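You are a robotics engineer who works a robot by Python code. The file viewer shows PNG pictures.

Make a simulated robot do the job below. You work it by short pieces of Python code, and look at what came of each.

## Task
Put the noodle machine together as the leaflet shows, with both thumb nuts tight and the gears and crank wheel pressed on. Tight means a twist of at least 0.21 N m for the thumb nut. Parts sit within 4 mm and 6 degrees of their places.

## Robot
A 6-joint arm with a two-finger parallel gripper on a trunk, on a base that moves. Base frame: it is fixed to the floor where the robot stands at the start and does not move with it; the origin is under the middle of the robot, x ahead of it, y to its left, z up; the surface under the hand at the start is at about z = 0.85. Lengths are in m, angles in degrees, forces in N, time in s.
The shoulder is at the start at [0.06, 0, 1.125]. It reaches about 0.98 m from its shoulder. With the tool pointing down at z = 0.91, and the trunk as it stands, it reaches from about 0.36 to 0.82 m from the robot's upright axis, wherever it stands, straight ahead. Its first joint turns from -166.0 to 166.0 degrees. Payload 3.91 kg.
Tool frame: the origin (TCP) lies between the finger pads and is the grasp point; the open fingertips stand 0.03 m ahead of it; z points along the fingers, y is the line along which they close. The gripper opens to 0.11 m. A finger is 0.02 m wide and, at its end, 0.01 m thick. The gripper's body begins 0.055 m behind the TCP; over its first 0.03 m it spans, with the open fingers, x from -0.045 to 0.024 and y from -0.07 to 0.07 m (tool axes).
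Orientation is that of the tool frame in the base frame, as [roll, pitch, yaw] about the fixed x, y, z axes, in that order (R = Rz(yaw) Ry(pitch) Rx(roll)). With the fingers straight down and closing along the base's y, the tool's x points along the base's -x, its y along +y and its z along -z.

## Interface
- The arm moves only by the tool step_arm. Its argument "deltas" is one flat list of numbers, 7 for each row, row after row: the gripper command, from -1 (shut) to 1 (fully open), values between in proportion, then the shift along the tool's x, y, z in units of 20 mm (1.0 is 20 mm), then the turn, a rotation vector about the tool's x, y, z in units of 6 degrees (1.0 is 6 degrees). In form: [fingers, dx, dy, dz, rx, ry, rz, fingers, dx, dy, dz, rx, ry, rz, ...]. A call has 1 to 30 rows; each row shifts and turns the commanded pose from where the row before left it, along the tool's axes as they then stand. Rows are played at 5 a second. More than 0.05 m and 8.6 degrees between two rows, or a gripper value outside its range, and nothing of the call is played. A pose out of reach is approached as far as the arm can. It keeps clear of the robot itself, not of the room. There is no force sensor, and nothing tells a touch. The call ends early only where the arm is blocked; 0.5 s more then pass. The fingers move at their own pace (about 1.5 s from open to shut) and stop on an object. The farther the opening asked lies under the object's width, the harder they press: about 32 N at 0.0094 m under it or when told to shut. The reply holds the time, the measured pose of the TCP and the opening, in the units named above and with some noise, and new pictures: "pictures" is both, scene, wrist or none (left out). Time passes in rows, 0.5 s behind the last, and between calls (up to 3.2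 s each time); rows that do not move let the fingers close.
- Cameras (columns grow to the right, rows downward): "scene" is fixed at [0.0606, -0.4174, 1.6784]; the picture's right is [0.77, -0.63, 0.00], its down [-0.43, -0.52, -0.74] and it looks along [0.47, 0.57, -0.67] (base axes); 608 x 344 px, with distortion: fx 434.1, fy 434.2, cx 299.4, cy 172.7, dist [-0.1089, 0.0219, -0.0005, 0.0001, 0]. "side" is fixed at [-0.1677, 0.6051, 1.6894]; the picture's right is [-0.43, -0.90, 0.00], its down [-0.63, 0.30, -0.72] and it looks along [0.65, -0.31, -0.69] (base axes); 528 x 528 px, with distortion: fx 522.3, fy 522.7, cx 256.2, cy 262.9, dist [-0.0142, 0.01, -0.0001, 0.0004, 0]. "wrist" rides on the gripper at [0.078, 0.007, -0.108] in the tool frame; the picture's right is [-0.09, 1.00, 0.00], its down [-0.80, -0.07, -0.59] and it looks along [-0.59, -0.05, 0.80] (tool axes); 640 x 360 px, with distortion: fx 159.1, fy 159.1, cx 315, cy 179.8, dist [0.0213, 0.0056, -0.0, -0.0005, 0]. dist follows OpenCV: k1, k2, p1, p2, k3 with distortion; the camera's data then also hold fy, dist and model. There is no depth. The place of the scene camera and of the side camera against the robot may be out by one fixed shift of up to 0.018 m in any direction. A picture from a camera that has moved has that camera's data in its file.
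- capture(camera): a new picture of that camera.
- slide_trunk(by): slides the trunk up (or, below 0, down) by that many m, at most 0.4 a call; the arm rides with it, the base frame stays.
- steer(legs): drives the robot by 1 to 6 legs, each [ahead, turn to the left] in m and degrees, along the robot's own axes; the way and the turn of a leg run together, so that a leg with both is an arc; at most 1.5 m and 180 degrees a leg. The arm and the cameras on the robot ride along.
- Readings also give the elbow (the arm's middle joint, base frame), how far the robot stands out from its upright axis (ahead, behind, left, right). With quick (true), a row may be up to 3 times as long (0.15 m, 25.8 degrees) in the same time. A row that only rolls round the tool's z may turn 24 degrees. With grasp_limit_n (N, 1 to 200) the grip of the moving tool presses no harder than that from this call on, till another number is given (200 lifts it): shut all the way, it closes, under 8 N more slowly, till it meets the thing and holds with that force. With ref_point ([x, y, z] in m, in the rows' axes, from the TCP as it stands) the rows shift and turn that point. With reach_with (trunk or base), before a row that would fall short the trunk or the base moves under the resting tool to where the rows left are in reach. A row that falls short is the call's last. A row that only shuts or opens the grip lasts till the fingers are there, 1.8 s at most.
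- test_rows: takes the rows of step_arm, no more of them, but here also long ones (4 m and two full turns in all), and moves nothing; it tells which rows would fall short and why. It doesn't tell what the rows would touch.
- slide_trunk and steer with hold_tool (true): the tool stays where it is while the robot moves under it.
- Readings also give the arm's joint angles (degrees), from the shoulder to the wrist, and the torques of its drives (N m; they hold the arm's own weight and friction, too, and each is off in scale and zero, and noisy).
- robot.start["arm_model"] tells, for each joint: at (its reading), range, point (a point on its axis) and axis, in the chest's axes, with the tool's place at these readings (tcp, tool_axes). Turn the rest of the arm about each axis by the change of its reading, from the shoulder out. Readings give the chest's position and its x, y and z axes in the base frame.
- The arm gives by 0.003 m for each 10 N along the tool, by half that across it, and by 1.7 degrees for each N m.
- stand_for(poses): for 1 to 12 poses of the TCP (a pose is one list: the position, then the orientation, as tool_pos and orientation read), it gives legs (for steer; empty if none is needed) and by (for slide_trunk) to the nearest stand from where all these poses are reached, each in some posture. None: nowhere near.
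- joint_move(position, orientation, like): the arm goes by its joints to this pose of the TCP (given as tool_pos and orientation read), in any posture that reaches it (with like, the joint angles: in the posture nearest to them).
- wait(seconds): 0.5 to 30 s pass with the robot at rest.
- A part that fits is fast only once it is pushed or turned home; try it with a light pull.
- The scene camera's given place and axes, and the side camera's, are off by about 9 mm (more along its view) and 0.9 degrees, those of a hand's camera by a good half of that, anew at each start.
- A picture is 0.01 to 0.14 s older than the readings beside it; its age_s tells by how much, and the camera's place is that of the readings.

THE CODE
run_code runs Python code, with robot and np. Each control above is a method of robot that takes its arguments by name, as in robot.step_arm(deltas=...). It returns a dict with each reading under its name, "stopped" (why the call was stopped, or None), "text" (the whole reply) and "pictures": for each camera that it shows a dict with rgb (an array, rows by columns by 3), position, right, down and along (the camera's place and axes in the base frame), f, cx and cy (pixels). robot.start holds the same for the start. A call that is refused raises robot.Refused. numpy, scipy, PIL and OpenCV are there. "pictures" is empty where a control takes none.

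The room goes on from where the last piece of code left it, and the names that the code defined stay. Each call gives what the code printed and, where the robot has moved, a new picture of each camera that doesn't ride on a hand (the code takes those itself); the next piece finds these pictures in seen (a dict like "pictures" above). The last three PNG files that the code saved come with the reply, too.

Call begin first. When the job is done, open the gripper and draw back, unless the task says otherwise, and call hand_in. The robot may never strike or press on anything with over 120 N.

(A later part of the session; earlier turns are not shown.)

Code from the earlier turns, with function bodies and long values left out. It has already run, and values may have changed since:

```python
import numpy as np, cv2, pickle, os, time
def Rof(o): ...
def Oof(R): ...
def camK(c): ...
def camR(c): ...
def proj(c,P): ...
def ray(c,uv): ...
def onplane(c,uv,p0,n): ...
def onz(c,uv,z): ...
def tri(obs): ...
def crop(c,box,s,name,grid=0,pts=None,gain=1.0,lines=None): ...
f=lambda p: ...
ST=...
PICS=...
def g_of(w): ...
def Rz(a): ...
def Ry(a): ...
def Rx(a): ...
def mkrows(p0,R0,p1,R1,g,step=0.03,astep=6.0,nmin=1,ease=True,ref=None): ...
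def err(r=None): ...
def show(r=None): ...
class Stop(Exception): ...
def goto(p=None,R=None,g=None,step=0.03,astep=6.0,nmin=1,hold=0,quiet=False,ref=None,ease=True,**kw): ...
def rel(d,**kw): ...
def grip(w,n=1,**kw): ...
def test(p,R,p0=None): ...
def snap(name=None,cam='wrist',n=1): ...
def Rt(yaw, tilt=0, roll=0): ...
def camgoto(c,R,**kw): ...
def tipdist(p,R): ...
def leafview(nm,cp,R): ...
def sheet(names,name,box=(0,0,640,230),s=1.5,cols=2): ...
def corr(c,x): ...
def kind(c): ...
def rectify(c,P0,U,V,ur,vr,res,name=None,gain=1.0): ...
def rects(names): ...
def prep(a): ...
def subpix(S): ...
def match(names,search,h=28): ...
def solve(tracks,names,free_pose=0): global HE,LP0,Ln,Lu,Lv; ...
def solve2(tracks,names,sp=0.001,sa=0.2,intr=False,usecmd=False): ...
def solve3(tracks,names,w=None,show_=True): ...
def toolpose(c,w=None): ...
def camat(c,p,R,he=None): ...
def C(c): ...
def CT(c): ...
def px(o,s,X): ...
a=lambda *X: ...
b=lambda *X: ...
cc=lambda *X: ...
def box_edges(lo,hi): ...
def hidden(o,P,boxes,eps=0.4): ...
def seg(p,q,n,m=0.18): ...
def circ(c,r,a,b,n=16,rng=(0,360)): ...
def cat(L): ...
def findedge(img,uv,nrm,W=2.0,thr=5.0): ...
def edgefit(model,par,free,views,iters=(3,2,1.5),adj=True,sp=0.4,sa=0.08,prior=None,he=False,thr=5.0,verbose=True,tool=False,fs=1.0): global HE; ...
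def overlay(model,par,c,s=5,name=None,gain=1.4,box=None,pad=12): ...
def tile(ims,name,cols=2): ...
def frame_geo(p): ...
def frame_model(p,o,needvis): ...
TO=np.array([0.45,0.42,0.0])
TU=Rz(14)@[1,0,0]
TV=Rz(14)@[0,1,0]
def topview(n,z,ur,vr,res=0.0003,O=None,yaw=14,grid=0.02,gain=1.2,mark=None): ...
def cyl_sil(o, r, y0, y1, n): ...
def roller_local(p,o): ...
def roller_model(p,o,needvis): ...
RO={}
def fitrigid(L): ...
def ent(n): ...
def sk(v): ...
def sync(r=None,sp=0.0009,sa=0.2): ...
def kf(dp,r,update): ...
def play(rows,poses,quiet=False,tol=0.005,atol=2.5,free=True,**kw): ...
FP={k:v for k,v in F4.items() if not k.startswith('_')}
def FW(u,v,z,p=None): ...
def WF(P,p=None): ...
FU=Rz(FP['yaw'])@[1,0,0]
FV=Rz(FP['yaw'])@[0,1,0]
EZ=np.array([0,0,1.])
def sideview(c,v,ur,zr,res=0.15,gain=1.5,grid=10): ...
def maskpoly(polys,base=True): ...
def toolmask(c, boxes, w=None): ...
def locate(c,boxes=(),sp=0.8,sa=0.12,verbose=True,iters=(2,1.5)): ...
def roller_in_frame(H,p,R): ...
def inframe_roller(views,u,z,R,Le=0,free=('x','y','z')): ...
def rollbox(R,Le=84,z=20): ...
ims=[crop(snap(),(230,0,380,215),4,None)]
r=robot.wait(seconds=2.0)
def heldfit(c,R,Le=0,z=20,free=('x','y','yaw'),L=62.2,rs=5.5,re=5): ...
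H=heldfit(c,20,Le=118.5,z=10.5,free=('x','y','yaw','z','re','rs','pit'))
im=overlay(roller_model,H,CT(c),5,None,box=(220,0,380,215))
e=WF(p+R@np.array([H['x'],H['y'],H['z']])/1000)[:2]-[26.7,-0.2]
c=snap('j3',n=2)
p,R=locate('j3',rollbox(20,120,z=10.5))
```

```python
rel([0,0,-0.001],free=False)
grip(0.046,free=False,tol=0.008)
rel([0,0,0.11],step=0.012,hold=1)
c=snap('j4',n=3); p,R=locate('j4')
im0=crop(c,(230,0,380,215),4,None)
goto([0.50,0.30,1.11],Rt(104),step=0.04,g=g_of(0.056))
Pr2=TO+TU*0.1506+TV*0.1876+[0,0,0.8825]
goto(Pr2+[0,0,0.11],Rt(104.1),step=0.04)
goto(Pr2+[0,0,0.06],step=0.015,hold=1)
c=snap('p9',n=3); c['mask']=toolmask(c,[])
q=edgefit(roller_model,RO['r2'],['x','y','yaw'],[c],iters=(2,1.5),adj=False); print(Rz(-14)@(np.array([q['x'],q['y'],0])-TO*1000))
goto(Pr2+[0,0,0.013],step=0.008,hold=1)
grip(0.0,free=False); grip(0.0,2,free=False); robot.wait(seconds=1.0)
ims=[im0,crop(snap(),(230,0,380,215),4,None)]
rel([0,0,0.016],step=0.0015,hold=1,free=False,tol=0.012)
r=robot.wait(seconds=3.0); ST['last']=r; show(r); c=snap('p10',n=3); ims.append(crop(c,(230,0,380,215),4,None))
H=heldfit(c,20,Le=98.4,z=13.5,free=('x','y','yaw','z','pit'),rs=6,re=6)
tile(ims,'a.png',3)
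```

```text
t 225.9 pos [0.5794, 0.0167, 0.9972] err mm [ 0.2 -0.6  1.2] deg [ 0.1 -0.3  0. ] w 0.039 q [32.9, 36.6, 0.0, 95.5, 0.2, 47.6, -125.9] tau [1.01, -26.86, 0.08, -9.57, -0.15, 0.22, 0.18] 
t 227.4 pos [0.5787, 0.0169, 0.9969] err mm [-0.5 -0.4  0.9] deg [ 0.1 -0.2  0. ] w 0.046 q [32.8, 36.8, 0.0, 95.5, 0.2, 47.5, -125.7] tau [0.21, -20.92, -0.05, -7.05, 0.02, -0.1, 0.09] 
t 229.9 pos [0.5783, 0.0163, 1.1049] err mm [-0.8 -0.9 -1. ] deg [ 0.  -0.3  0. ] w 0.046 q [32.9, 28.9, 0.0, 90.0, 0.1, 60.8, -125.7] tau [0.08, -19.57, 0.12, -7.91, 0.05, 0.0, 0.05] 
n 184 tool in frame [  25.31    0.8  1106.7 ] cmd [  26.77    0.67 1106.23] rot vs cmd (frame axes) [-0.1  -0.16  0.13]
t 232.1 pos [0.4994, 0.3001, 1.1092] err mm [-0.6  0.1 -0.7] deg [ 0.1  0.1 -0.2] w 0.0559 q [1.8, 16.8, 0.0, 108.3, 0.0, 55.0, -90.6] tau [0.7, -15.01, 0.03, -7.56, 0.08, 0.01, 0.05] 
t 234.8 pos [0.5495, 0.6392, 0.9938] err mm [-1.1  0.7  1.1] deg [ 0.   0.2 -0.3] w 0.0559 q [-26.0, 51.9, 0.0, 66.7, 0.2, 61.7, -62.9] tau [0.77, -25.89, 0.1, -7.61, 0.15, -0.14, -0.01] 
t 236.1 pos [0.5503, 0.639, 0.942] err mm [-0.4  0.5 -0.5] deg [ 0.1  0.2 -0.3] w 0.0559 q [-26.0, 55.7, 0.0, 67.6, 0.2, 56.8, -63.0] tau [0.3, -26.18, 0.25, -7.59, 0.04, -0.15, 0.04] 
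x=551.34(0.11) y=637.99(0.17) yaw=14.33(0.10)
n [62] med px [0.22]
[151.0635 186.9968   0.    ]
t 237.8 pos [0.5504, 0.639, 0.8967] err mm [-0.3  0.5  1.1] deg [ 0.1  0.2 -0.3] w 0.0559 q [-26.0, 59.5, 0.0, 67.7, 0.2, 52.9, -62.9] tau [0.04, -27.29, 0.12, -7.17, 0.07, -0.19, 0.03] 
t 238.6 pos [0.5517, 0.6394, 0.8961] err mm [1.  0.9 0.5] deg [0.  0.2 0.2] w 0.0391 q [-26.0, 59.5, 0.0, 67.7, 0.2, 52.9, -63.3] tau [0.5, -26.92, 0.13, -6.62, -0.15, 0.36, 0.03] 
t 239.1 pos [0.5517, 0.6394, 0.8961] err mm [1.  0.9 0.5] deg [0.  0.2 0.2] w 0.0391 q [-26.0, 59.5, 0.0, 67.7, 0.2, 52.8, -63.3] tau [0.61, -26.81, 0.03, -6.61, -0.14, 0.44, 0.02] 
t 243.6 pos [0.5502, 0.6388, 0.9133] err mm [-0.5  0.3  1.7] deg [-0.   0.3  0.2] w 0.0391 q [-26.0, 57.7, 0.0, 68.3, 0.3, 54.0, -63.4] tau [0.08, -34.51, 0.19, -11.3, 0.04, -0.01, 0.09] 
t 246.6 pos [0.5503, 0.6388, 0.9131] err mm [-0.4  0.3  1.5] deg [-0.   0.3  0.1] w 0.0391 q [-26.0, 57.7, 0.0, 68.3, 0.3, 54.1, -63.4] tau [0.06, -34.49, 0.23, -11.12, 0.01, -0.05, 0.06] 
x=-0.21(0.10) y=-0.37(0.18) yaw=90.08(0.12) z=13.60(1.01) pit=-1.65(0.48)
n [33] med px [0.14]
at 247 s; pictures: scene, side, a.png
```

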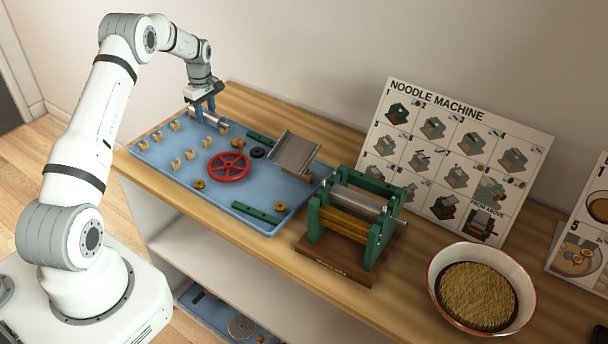

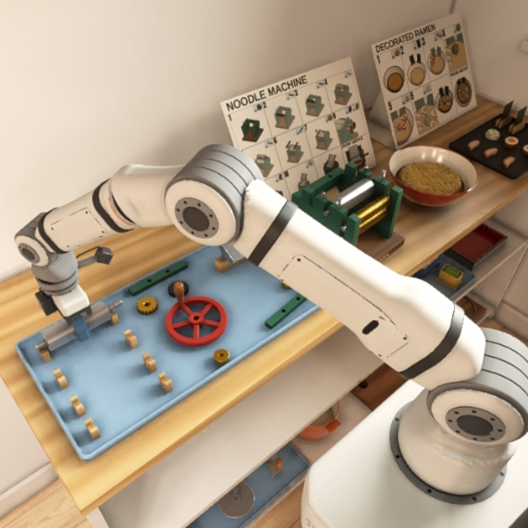

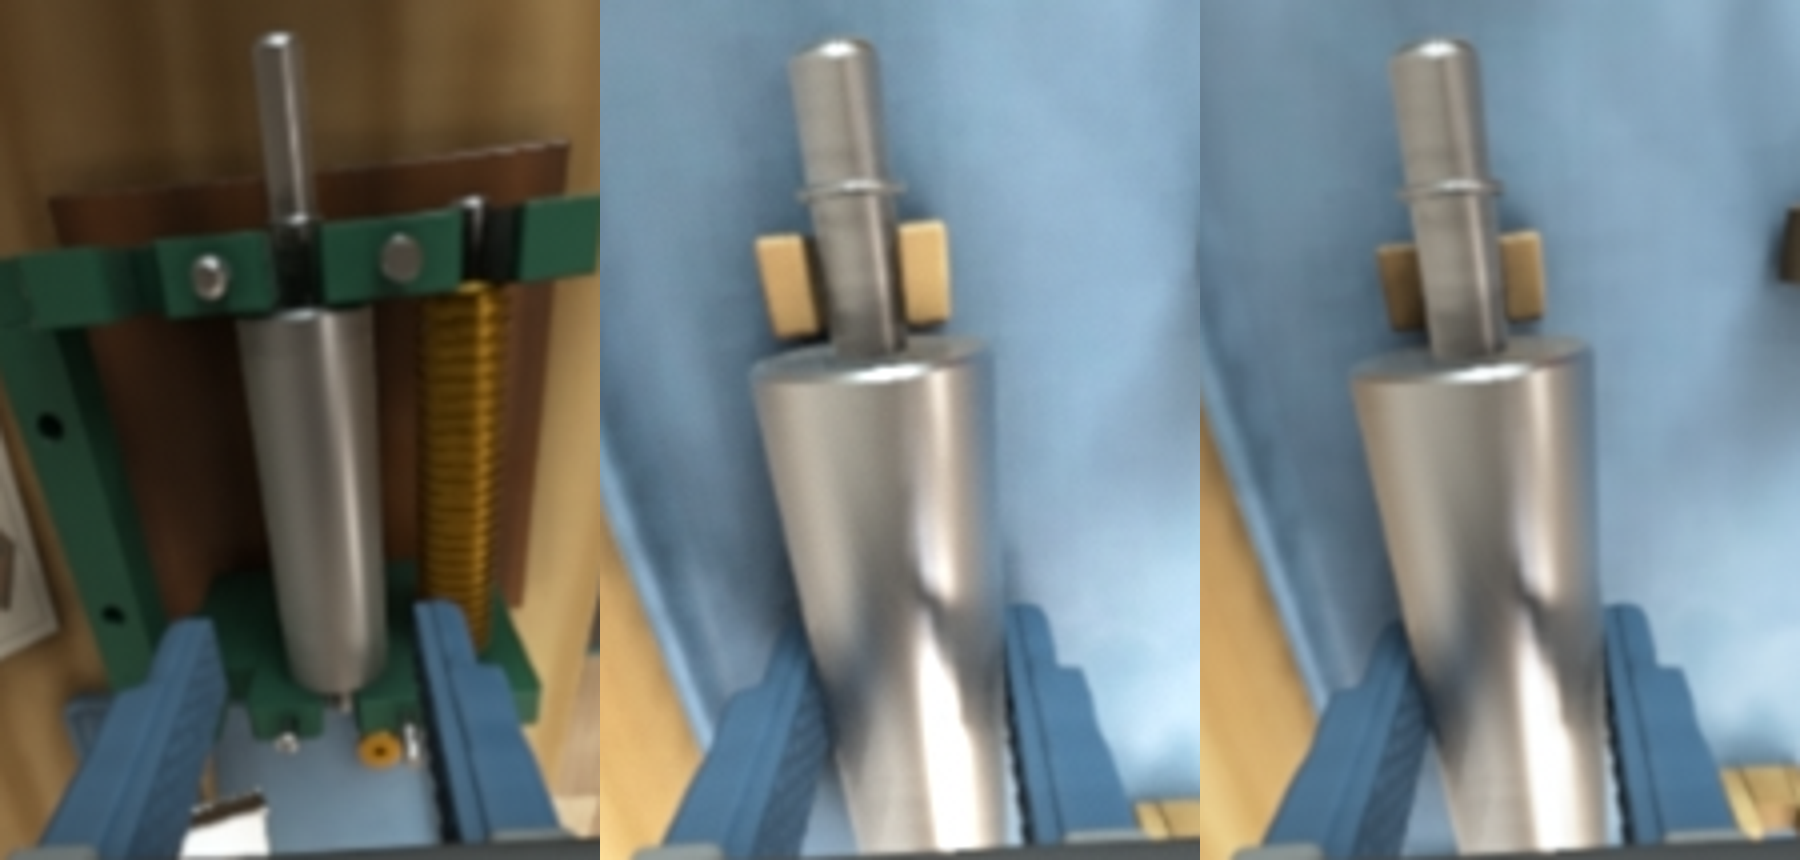

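```python
H=heldfit(PICS['p10'],20,Le=98.4,z=13.6,free=('x','y','yaw'),rs=6,re=6)
rel([0,0,0.03],step=0.008)
rel([0,0,0.17],step=0.018)
goto([0.52,0.30,1.11],Rt(107.63),step=0.02)
goto(FW(68.8,0,1095),step=0.02)
def RF(R): return Rz(FP['yaw'])@R
Rr2=RF(Ry(35)@Rt(90))
off=np.array([0,0,0.0136])
goto(FW(68.8,0,1070)-Rr2@off,Rr2,astep=3,ref=off)
goto(FW(68.8,0,1036)-Rr2@off,step=0.006,hold=2)
c=snap('k1',n=3); p,R=locate('k1',rollbox(20,100,z=13.6)); roller_in_frame(H,p,R)
H2=heldfit(c,20,Le=98.4,z=13.6,free=('x','y','z'),rs=6,re=6)
tile([overlay(roller_model,H,CT(c),4,None,box=(200,0,440,215)),overlay(frame_model,FP,C('k1'),4,None,box=(200,0,440,215))],'a.png')
```

```text
x=0.66(0.13) y=-0.21(0.17) yaw=90.13(0.12)
n [28] med px [0.17]
t 248.0 pos [0.5504, 0.6401, 0.9424] err mm [-0.3  1.5  0.7] deg [-0.   0.3  0.1] w 0.0391 q [-25.9, 55.4, 0.0, 67.9, 0.3, 56.8, -63.5] tau [0.14, -33.61, 0.07, -11.62, 0.04, 0.01, 0.05] 
t 250.7 pos [0.5501, 0.6376, 1.1136] err mm [-0.5 -0.9  1.7] deg [-0.   0.3  0.1] w 0.0391 q [-26.0, 45.8, 0.0, 58.9, 0.2, 75.4, -63.4] tau [0.04, -33.31, -0.2, -13.11, 0.05, 0.03, 0.11] 
t 254.7 pos [0.5196, 0.2999, 1.1128] err mm [-0.4 -0.1  2.6] deg [ 0.1 -0.1  0.1] w 0.0391 q [2.5, 18.9, 0.0, 104.7, 0.2, 56.3, -95.4] tau [0.01, -21.76, -0.01, -11.86, -0.09, 0.01, 0.09] 
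t 258.8 pos [0.6175, 0.0284, 1.0977] err mm [-1.6 -0.8  2.7] deg [0.2 0.1 0.1] w 0.0391 q [30.7, 34.2, 0.0, 82.4, 0.2, 63.4, -123.6] tau [-0.32, -28.54, 0.11, -12.56, 0.05, -0.06, 0.05] 
t 262.0 pos [0.6273, 0.0331, 1.0806] err mm [ 0.4  1.4 -0.2] deg [-0.1 -0.   0.1] w 0.0391 q [24.9, 54.6, 0.0, 52.8, -16.0, 103.7, -117.0] tau [0.23, -33.45, -0.04, -10.43, -0.9, 1.68, 0.09] 
t 263.9 pos [0.6267, 0.0323, 1.0479] err mm [-0.1  0.6  1. ] deg [-0.1 -0.   0.1] w 0.0391 q [24.9, 56.2, 0.0, 55.0, -15.7, 100.1, -116.0] tau [-0.2, -33.39, 0.11, -10.57, -0.93, 1.73, 0.13] 
n 99 tool in frame [  76.24    0.91 1048.22] cmd [  76.62    0.04 1047.27] rot vs cmd (frame axes) [-0.19  0.13  0.03]
  v~-72 [  68.5   -71.8  1037.34]
  v~0 [  68.58    0.2  1036.99]
  v~72 [  68.66   72.2  1036.63]
x=0.83(0.19) y=0.36(0.14) z=11.44(0.74)
n [18] med px [0.14]
at 264 s; pictures: scene, side, a.png
```

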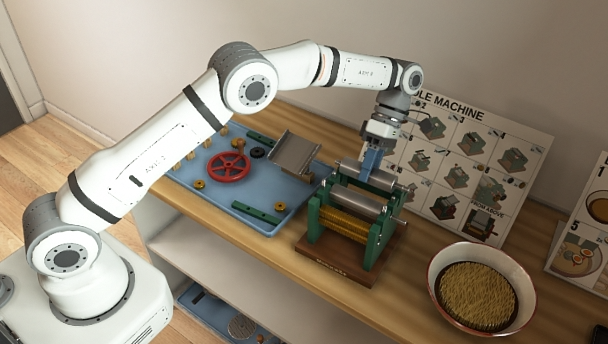

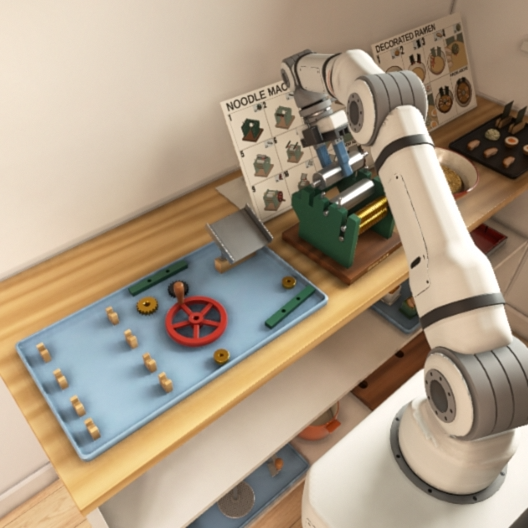

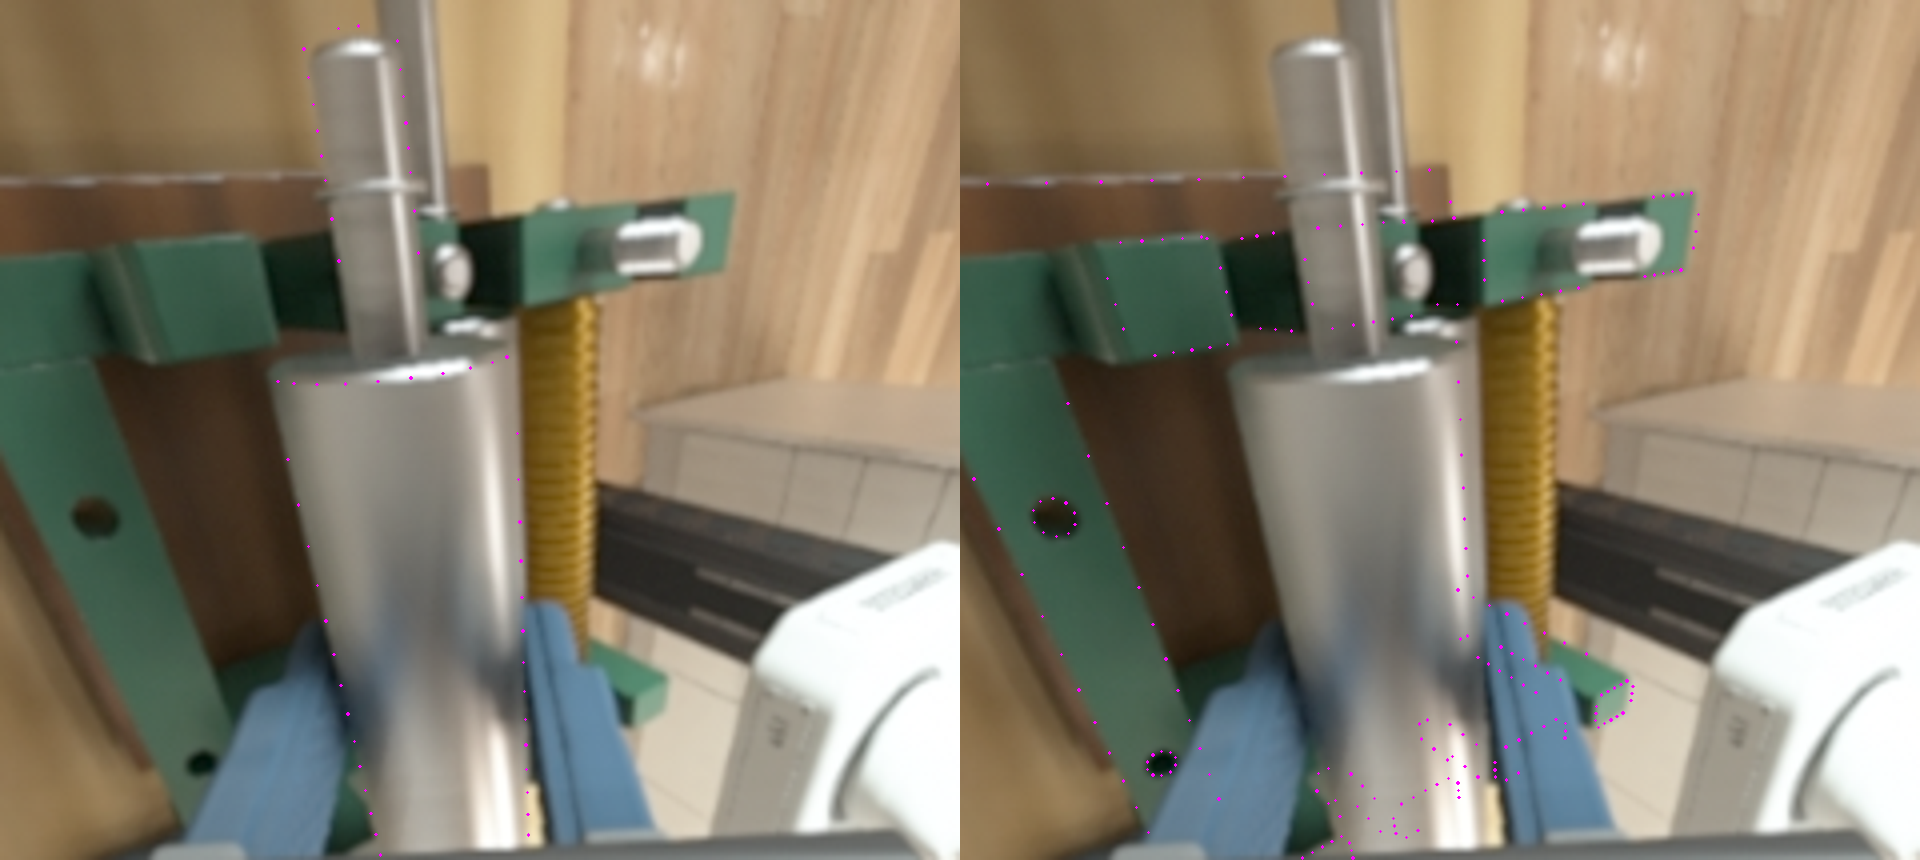

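```python
def axisz(): return (ST['p']+ST['R']@off)[2]*1000
for z in (1020,1012,1005,1001):
    rel([0,0,(z-axisz())/1000],step=0.003,free=False,tol=0.006)
c=snap('k2',n=3); p,R=locate('k2',rollbox(20,100,z=13.6)); roller_in_frame(H,p,R)
s1=robot.capture(camera='side')['pictures']['side']; s2=robot.capture(camera='scene')['pictures']['scene']
tile([crop(c,(200,0,440,215),4,None),crop(s2,(320,130,420,230),8.6,None,gain=1.3)],'a.png')
```

```text
t 265.6 pos [0.6264, 0.0332, 1.0329] err mm [-0.4  1.5  1.8] deg [-0.1 -0.   0.1] w 0.0391 q [25.0, 57.0, 0.0, 55.9, -15.7, 98.4, -115.5] tau [0.39, -34.43, 0.08, -10.4, -0.97, 1.74, 0.11] 
t 266.7 pos [0.6252, 0.0322, 1.0238] err mm [-1.6  0.5  0.7] deg [-0.1 -0.   0.1] w 0.0391 q [25.0, 57.6, 0.0, 56.3, -15.7, 97.6, -115.3] tau [-0.32, -34.32, 0.1, -10.2, -0.9, 1.72, 0.08] 
t 268.0 pos [0.6266, 0.0314, 1.0174] err mm [-0.2 -0.3  1.3] deg [-0.3 -0.1  0.1] w 0.0391 q [24.9, 58.0, 0.0, 56.4, -15.7, 96.9, -115.1] tau [0.9, -32.75, -0.13, -9.6, -1.03, 2.06, 0.09] 
t 268.8 pos [0.6275, 0.032, 1.0138] err mm [0.7 0.3 1.7] deg [-0.3  0.   0.1] w 0.0391 q [24.9, 58.2, 0.0, 56.5, -15.7, 96.6, -115.1] tau [1.27, -32.96, 0.03, -9.48, -1.11, 2.09, 0.08] 
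n 106 tool in frame [  76.32    0.83 1013.84] cmd [  76.62    0.04 1012.49] rot vs cmd (frame axes) [-0.23  0.22  0.16]
  v~-72 [  68.72  -71.9  1003.02]
  v~0 [  68.65    0.1  1002.61]
  v~72 [  68.57   72.1  1002.21]
at 269 s; pictures: scene, side, a.png
```

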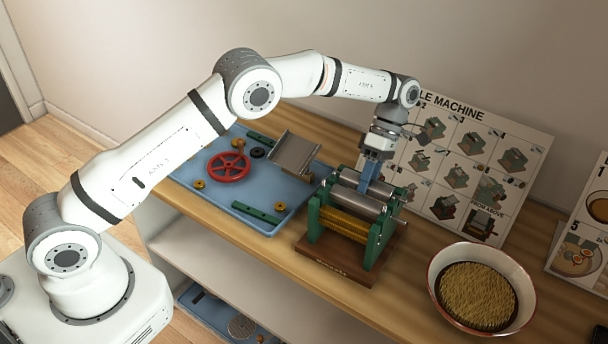

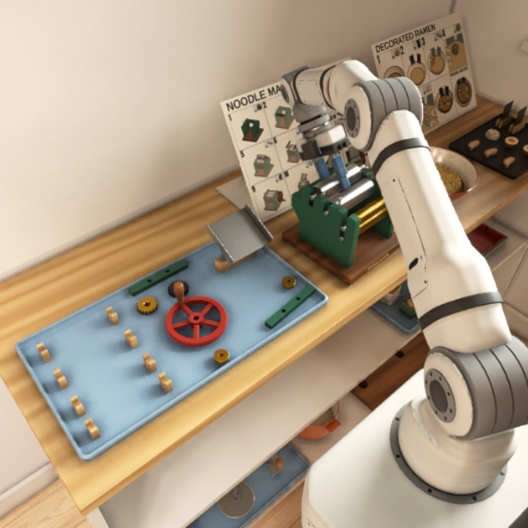

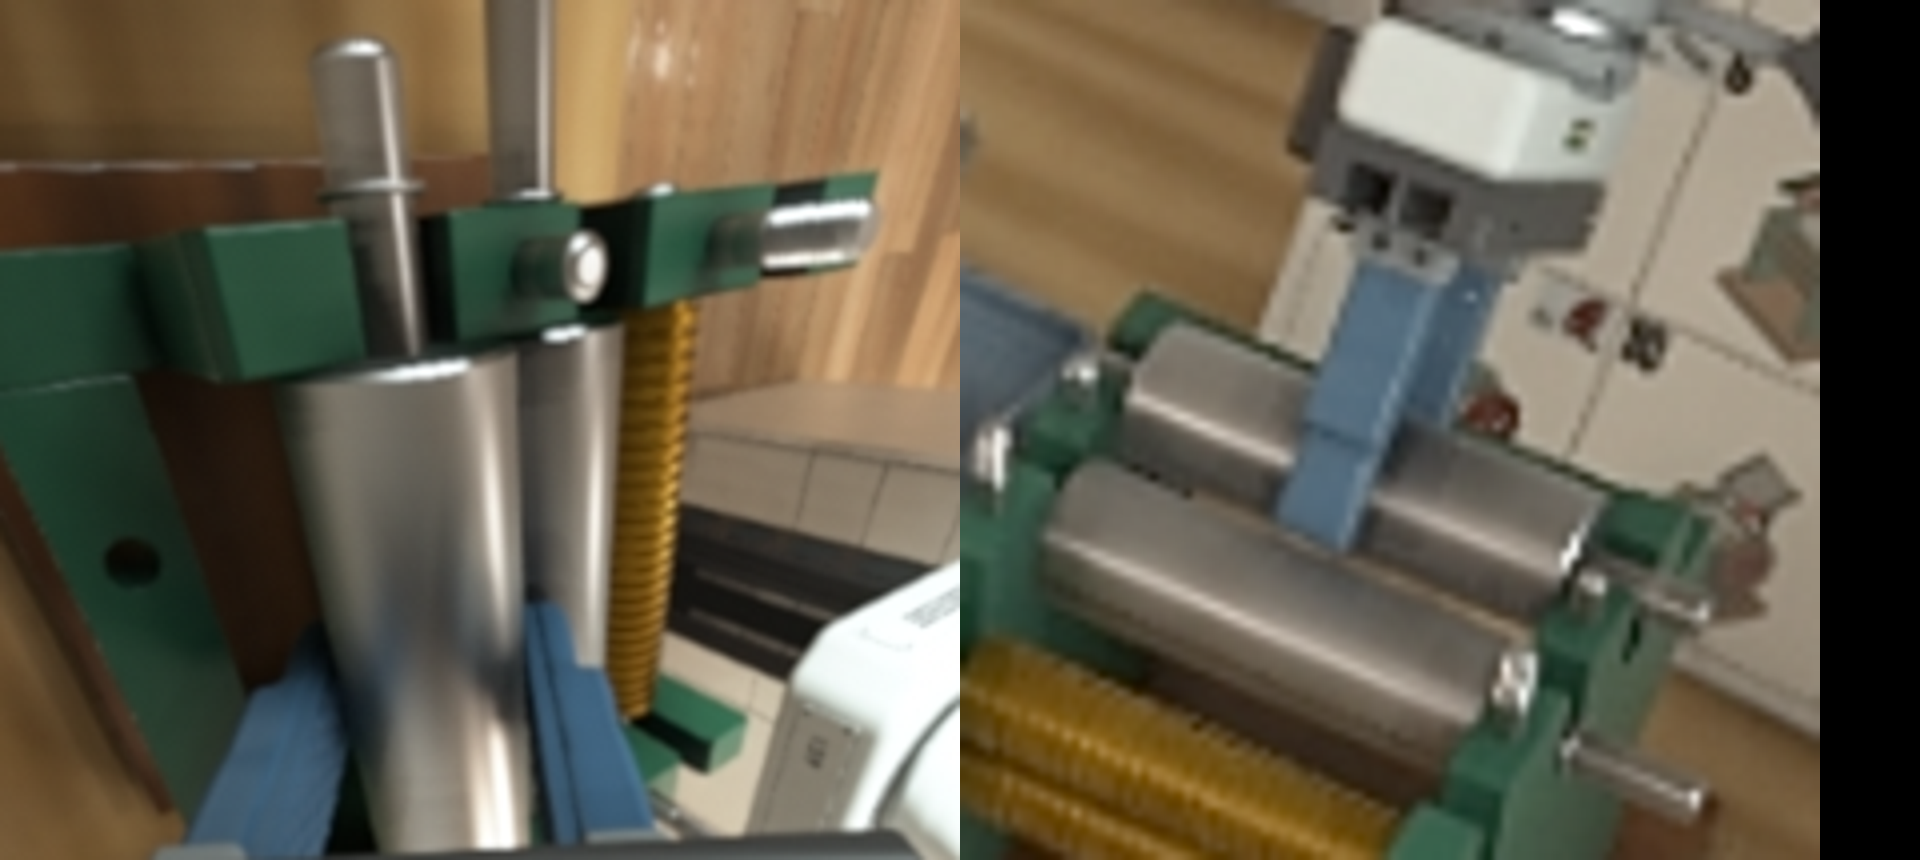

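```python
rel([0,0,-0.0025],step=0.002,free=False,tol=0.006)
rows=[[g_of(w),0,0,0,0,0,0] for w in (0.040,0.044,0.048,0.052,0.055,0.055)]
play(rows,[(ST['p'],ST['R'])]*len(rows),free=False,tol=0.009)
c=snap('k3',n=2)
rel(-ST['R'][:,2]*0.03,step=0.004,free=False,tol=0.009)
rel(-ST['R'][:,2]*0.04+EZ*0.03,step=0.015)
goto(FW(45,0,1090),Rt(107.63),hold=2)
c2=snap('k4',n=3); locate('k4')
tile([crop(c,(200,0,440,215),4,None),crop(c2,(200,0,440,215),4,None)],'a.png')
```

```text
t 269.6 pos [0.6271, 0.0314, 1.0109] err mm [ 0.3 -0.3  1.3] deg [-0.3  0.   0.1] w 0.0391 q [25.0, 58.4, 0.0, 56.5, -15.7, 96.4, -115.0] tau [1.33, -32.62, 0.13, -9.21, -1.16, 2.18, 0.08] 
t 272.1 pos [0.6273, 0.0319, 1.0112] err mm [0.5 0.2 1.6] deg [0.  0.  0.1] w 0.0556 q [25.0, 58.6, 0.0, 56.2, -15.6, 96.7, -115.1] tau [1.64, -27.52, -0.02, -6.32, -0.69, 1.29, 0.07] 
t 274.8 pos [0.6418, 0.0356, 1.0338] err mm [-1.4 -1.3 -0.4] deg [-0.2  0.3  0.1] w 0.0552 q [24.4, 60.5, 0.0, 49.0, -15.6, 102.3, -116.1] tau [0.02, -26.93, 0.09, -7.38, -0.27, 0.49, 0.08] 
t 276.4 pos [0.6641, 0.0431, 1.0985] err mm [-0.9 -0.7  1.4] deg [-0.2  0.3  0.1] w 0.0552 q [23.5, 64.5, 0.0, 31.0, -16.5, 115.9, -119.3] tau [0.5, -27.93, 0.1, -7.31, -0.37, 0.36, 0.08] 
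t 278.6 pos [0.5961, 0.0218, 1.0904] err mm [-0.5 -0.3  0.7] deg [-0.2 -0.1  0.1] w 0.0552 q [31.8, 31.9, 0.0, 87.5, -0.2, 60.6, -124.5] tau [-0.02, -20.23, -0.08, -8.09, 0.0, -0.04, 0.06] 
n 178 tool in frame [  43.09    0.22 1091.2 ] cmd [  44.95    0.01 1090.09] rot vs cmd (frame axes) [-0.16  0.12  0.13]
at 279 s; pictures: scene, side, a.png
```

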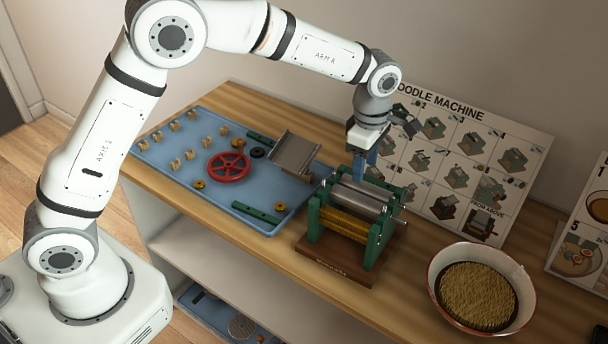

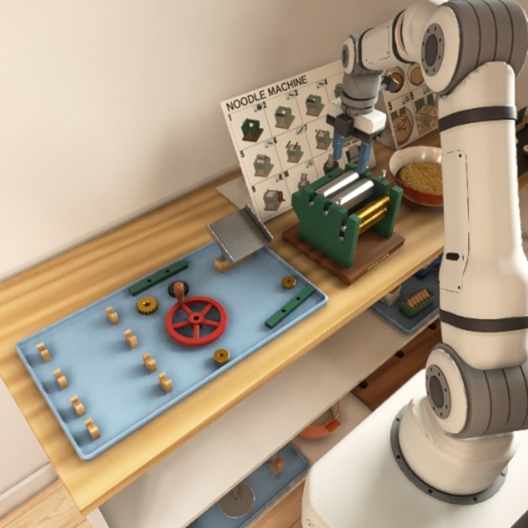

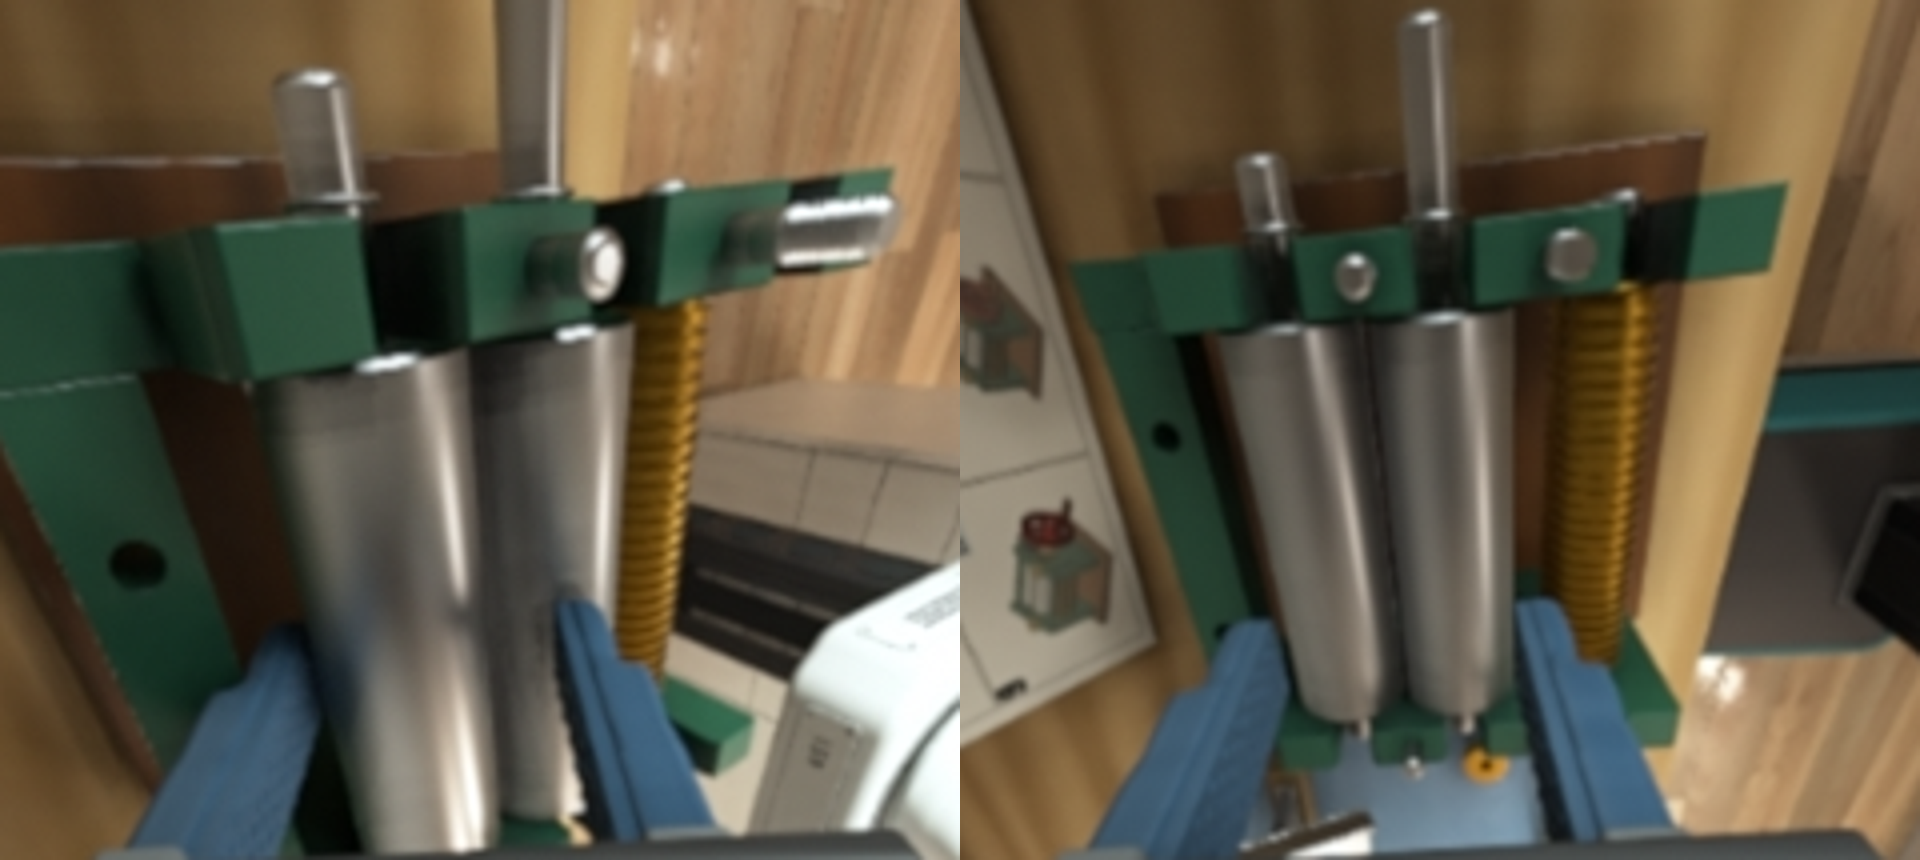

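```python
def TW(u,v,z): return TO+(TU*u+TV*v+EZ*z)/1000
def WT(P): return Rz(-14)@(np.array(P)-TO)*1000
print(WT([0.5064,0.2023,0.87]),WT([0.3895,0.408,0.87]),WT([0.5913,0.4226,0.87]),WT([0.4923,0.4192,0.88]))
goto([0.50,0.20,1.11],Rt(40),g=1.0,astep=8)
views=[('u0',TW(20,-170,960),Rt(14)),('u1',TW(-40,-150,950),Rt(104)),('u2',TW(-10,-20,960),Rt(14)),('u3',TW(30,-20,985),Rt(-60)),('u4',TW(205,20,975),Rt(14)),('u5',TW(160,70,975),Rt(104)),('u6',TW(150,-10,1000),Rt(-76))]
for nm,p,R in views:
    if nm=='u4': goto(TW(100,20,1010),Rt(14),astep=8)
    if nm=='u6': goto(TW(150,40,1000),Rt(14),astep=8)
    goto(p,R,astep=8,hold=2); c=snap(nm,n=3)
sheet([v[0] for v in views],'a.png')
```

```text
[   2.0583 -224.8778  870.    ] [-61.606    2.9927 870.    ] [137.7318 -31.6608 870.    ] [ 40.85   -11.0095 880.    ]
t 281.0 pos [0.4987, 0.1992, 1.1111] err mm [-1.2 -0.7  1. ] deg [-0.3 -0.1  0.3] w 0.1099 q [13.9, 15.0, 0.0, 110.6, -0.3, 54.3, -38.9] tau [0.74, -14.21, 0.19, -7.71, 0.11, 0.0, 0.01] 
t 282.9 pos [0.5087, 0.2601, 0.9598] err mm [-1.7  0.2 -0.2] deg [0.4 0.1 0.1] w 0.1099 q [6.9, 30.9, 0.0, 114.7, 0.4, 34.6, -6.3] tau [0.75, -18.28, 0.2, -5.1, 0.16, -0.13, 0.02] 
t 286.0 pos [0.446, 0.2647, 0.9515] err mm [-1.3 -0.1  1.4] deg [-0.   0.1  0.2] w 0.1099 q [4.9, 26.5, 0.0, 125.8, -0.2, 27.9, -94.0] tau [-0.25, -16.03, 0.03, -4.97, 0.13, -0.01, 0.09] 
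t 289.1 pos [0.4446, 0.3975, 0.9609] err mm [-0.5 -0.6  0.8] deg [-0.3  0.2 -0.2] w 0.1099 q [-11.9, 28.8, 0.0, 118.5, -0.1, 32.9, 13.1] tau [0.57, -17.06, 0.02, -5.25, 0.15, -0.13, 0.02] 
t 292.0 pos [0.4842, 0.4091, 0.9857] err mm [0.2 1.2 0.6] deg [-0.1  0.2 -0.1] w 0.1099 q [-10.9, 30.0, 0.0, 110.4, 0.0, 39.8, 86.0] tau [0.36, -18.54, 0.1, -6.06, 0.04, -0.01, -0.01] 
t 294.7 pos [0.5413, 0.4641, 1.0113] err mm [-0.8  0.5  1.2] deg [ 0.1 -0.1 -0.1] w 0.1099 q [-13.3, 36.2, 0.0, 93.9, 0.0, 50.0, 14.3] tau [0.06, -20.8, -0.02, -6.81, 0.03, -0.17, 0.01] 
t 296.3 pos [0.6435, 0.4887, 0.9749] err mm [-0.5 -0.3 -0.1] deg [ 0.1  0.  -0.1] w 0.1099 q [-11.1, 52.5, 0.0, 68.6, 0.0, 59.0, 12.1] tau [-0.02, -25.93, 0.08, -7.57, -0.01, -0.14, 0.07] 
t 299.3 pos [0.5882, 0.5262, 0.9746] err mm [-0.1 -0.4 -0.3] deg [-0.2 -0.   0.3] w 0.1099 q [-16.4, 47.9, 0.0, 77.6, -0.2, 54.4, -72.8] tau [-0.19, -24.2, 0.11, -7.59, 0.08, -0.01, 0.11] 
t 302.4 pos [0.5853, 0.4953, 0.9997] err mm [-0.5  0.2 -0.3] deg [-0.1  0.1 -0.1] w 0.1099 q [-14.0, 43.6, 0.0, 81.7, -0.1, 54.8, 15.1] tau [-0.19, -23.86, 0.14, -7.29, 0.1, -0.16, 0.07] 
t 305.4 pos [0.5979, 0.4487, 1.0003] err mm [-0.1  2.   0.3] deg [-0.   0.  -0.2] w 0.1099 q [-9.5, 42.3, 0.0, 84.3, 0.0, 53.5, 100.7] tau [0.13, -22.33, -0.04, -6.97, 0.05, -0.11, 0.01]
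at 305 s; pictures: scene, side, a.png
```

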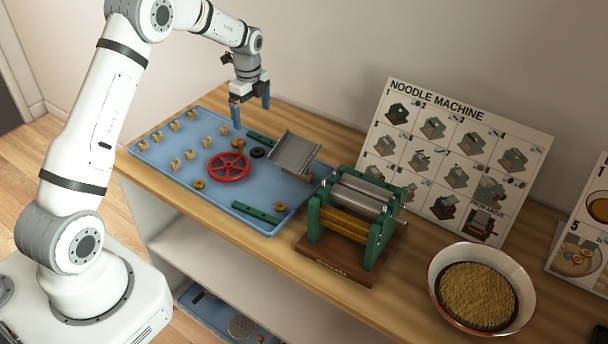

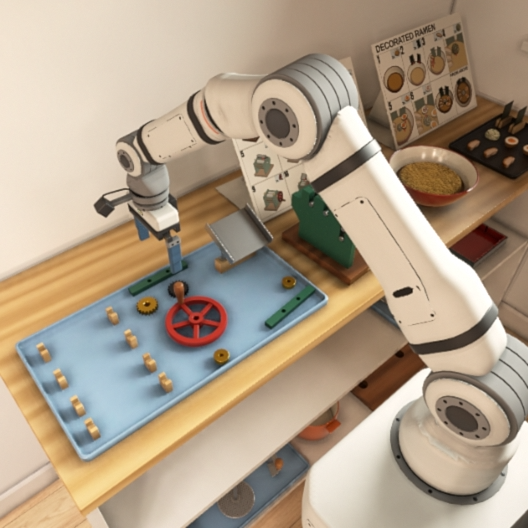

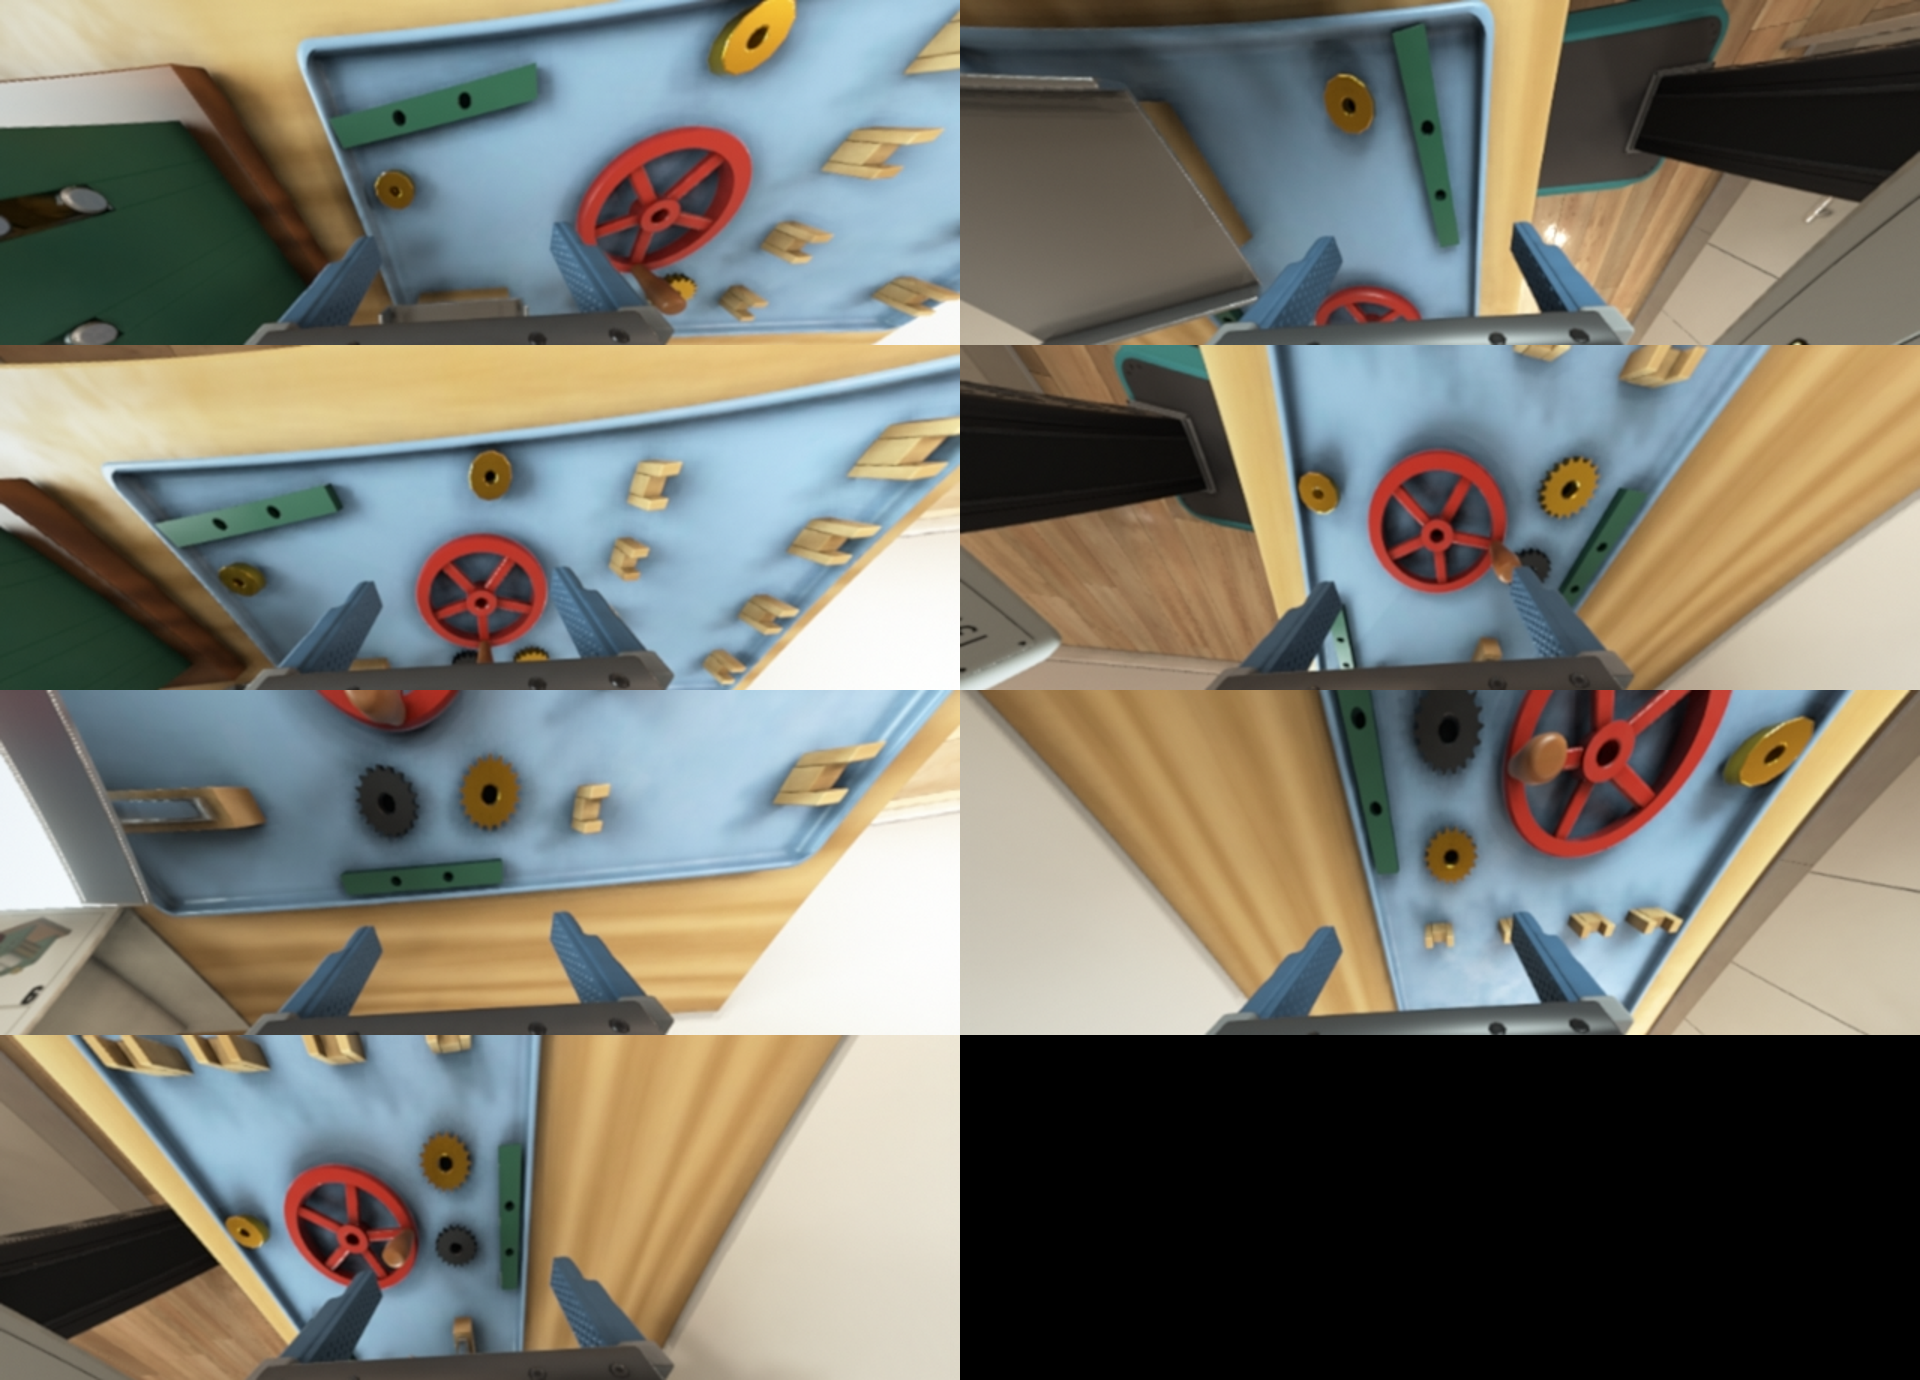

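```python
tile([topview('u0',0.864,(-0.085,0.03),(-0.27,-0.07),0.00022),topview('u1',0.864,(-0.085,0.03),(-0.27,-0.07),0.00022),
topview('u4',0.864,(0.10,0.215),(-0.11,0.09),0.00022),topview('u6',0.864,(0.10,0.215),(-0.11,0.09),0.00022)],'a.png',2)
```

```text
at 305 s; pictures: a.png
```

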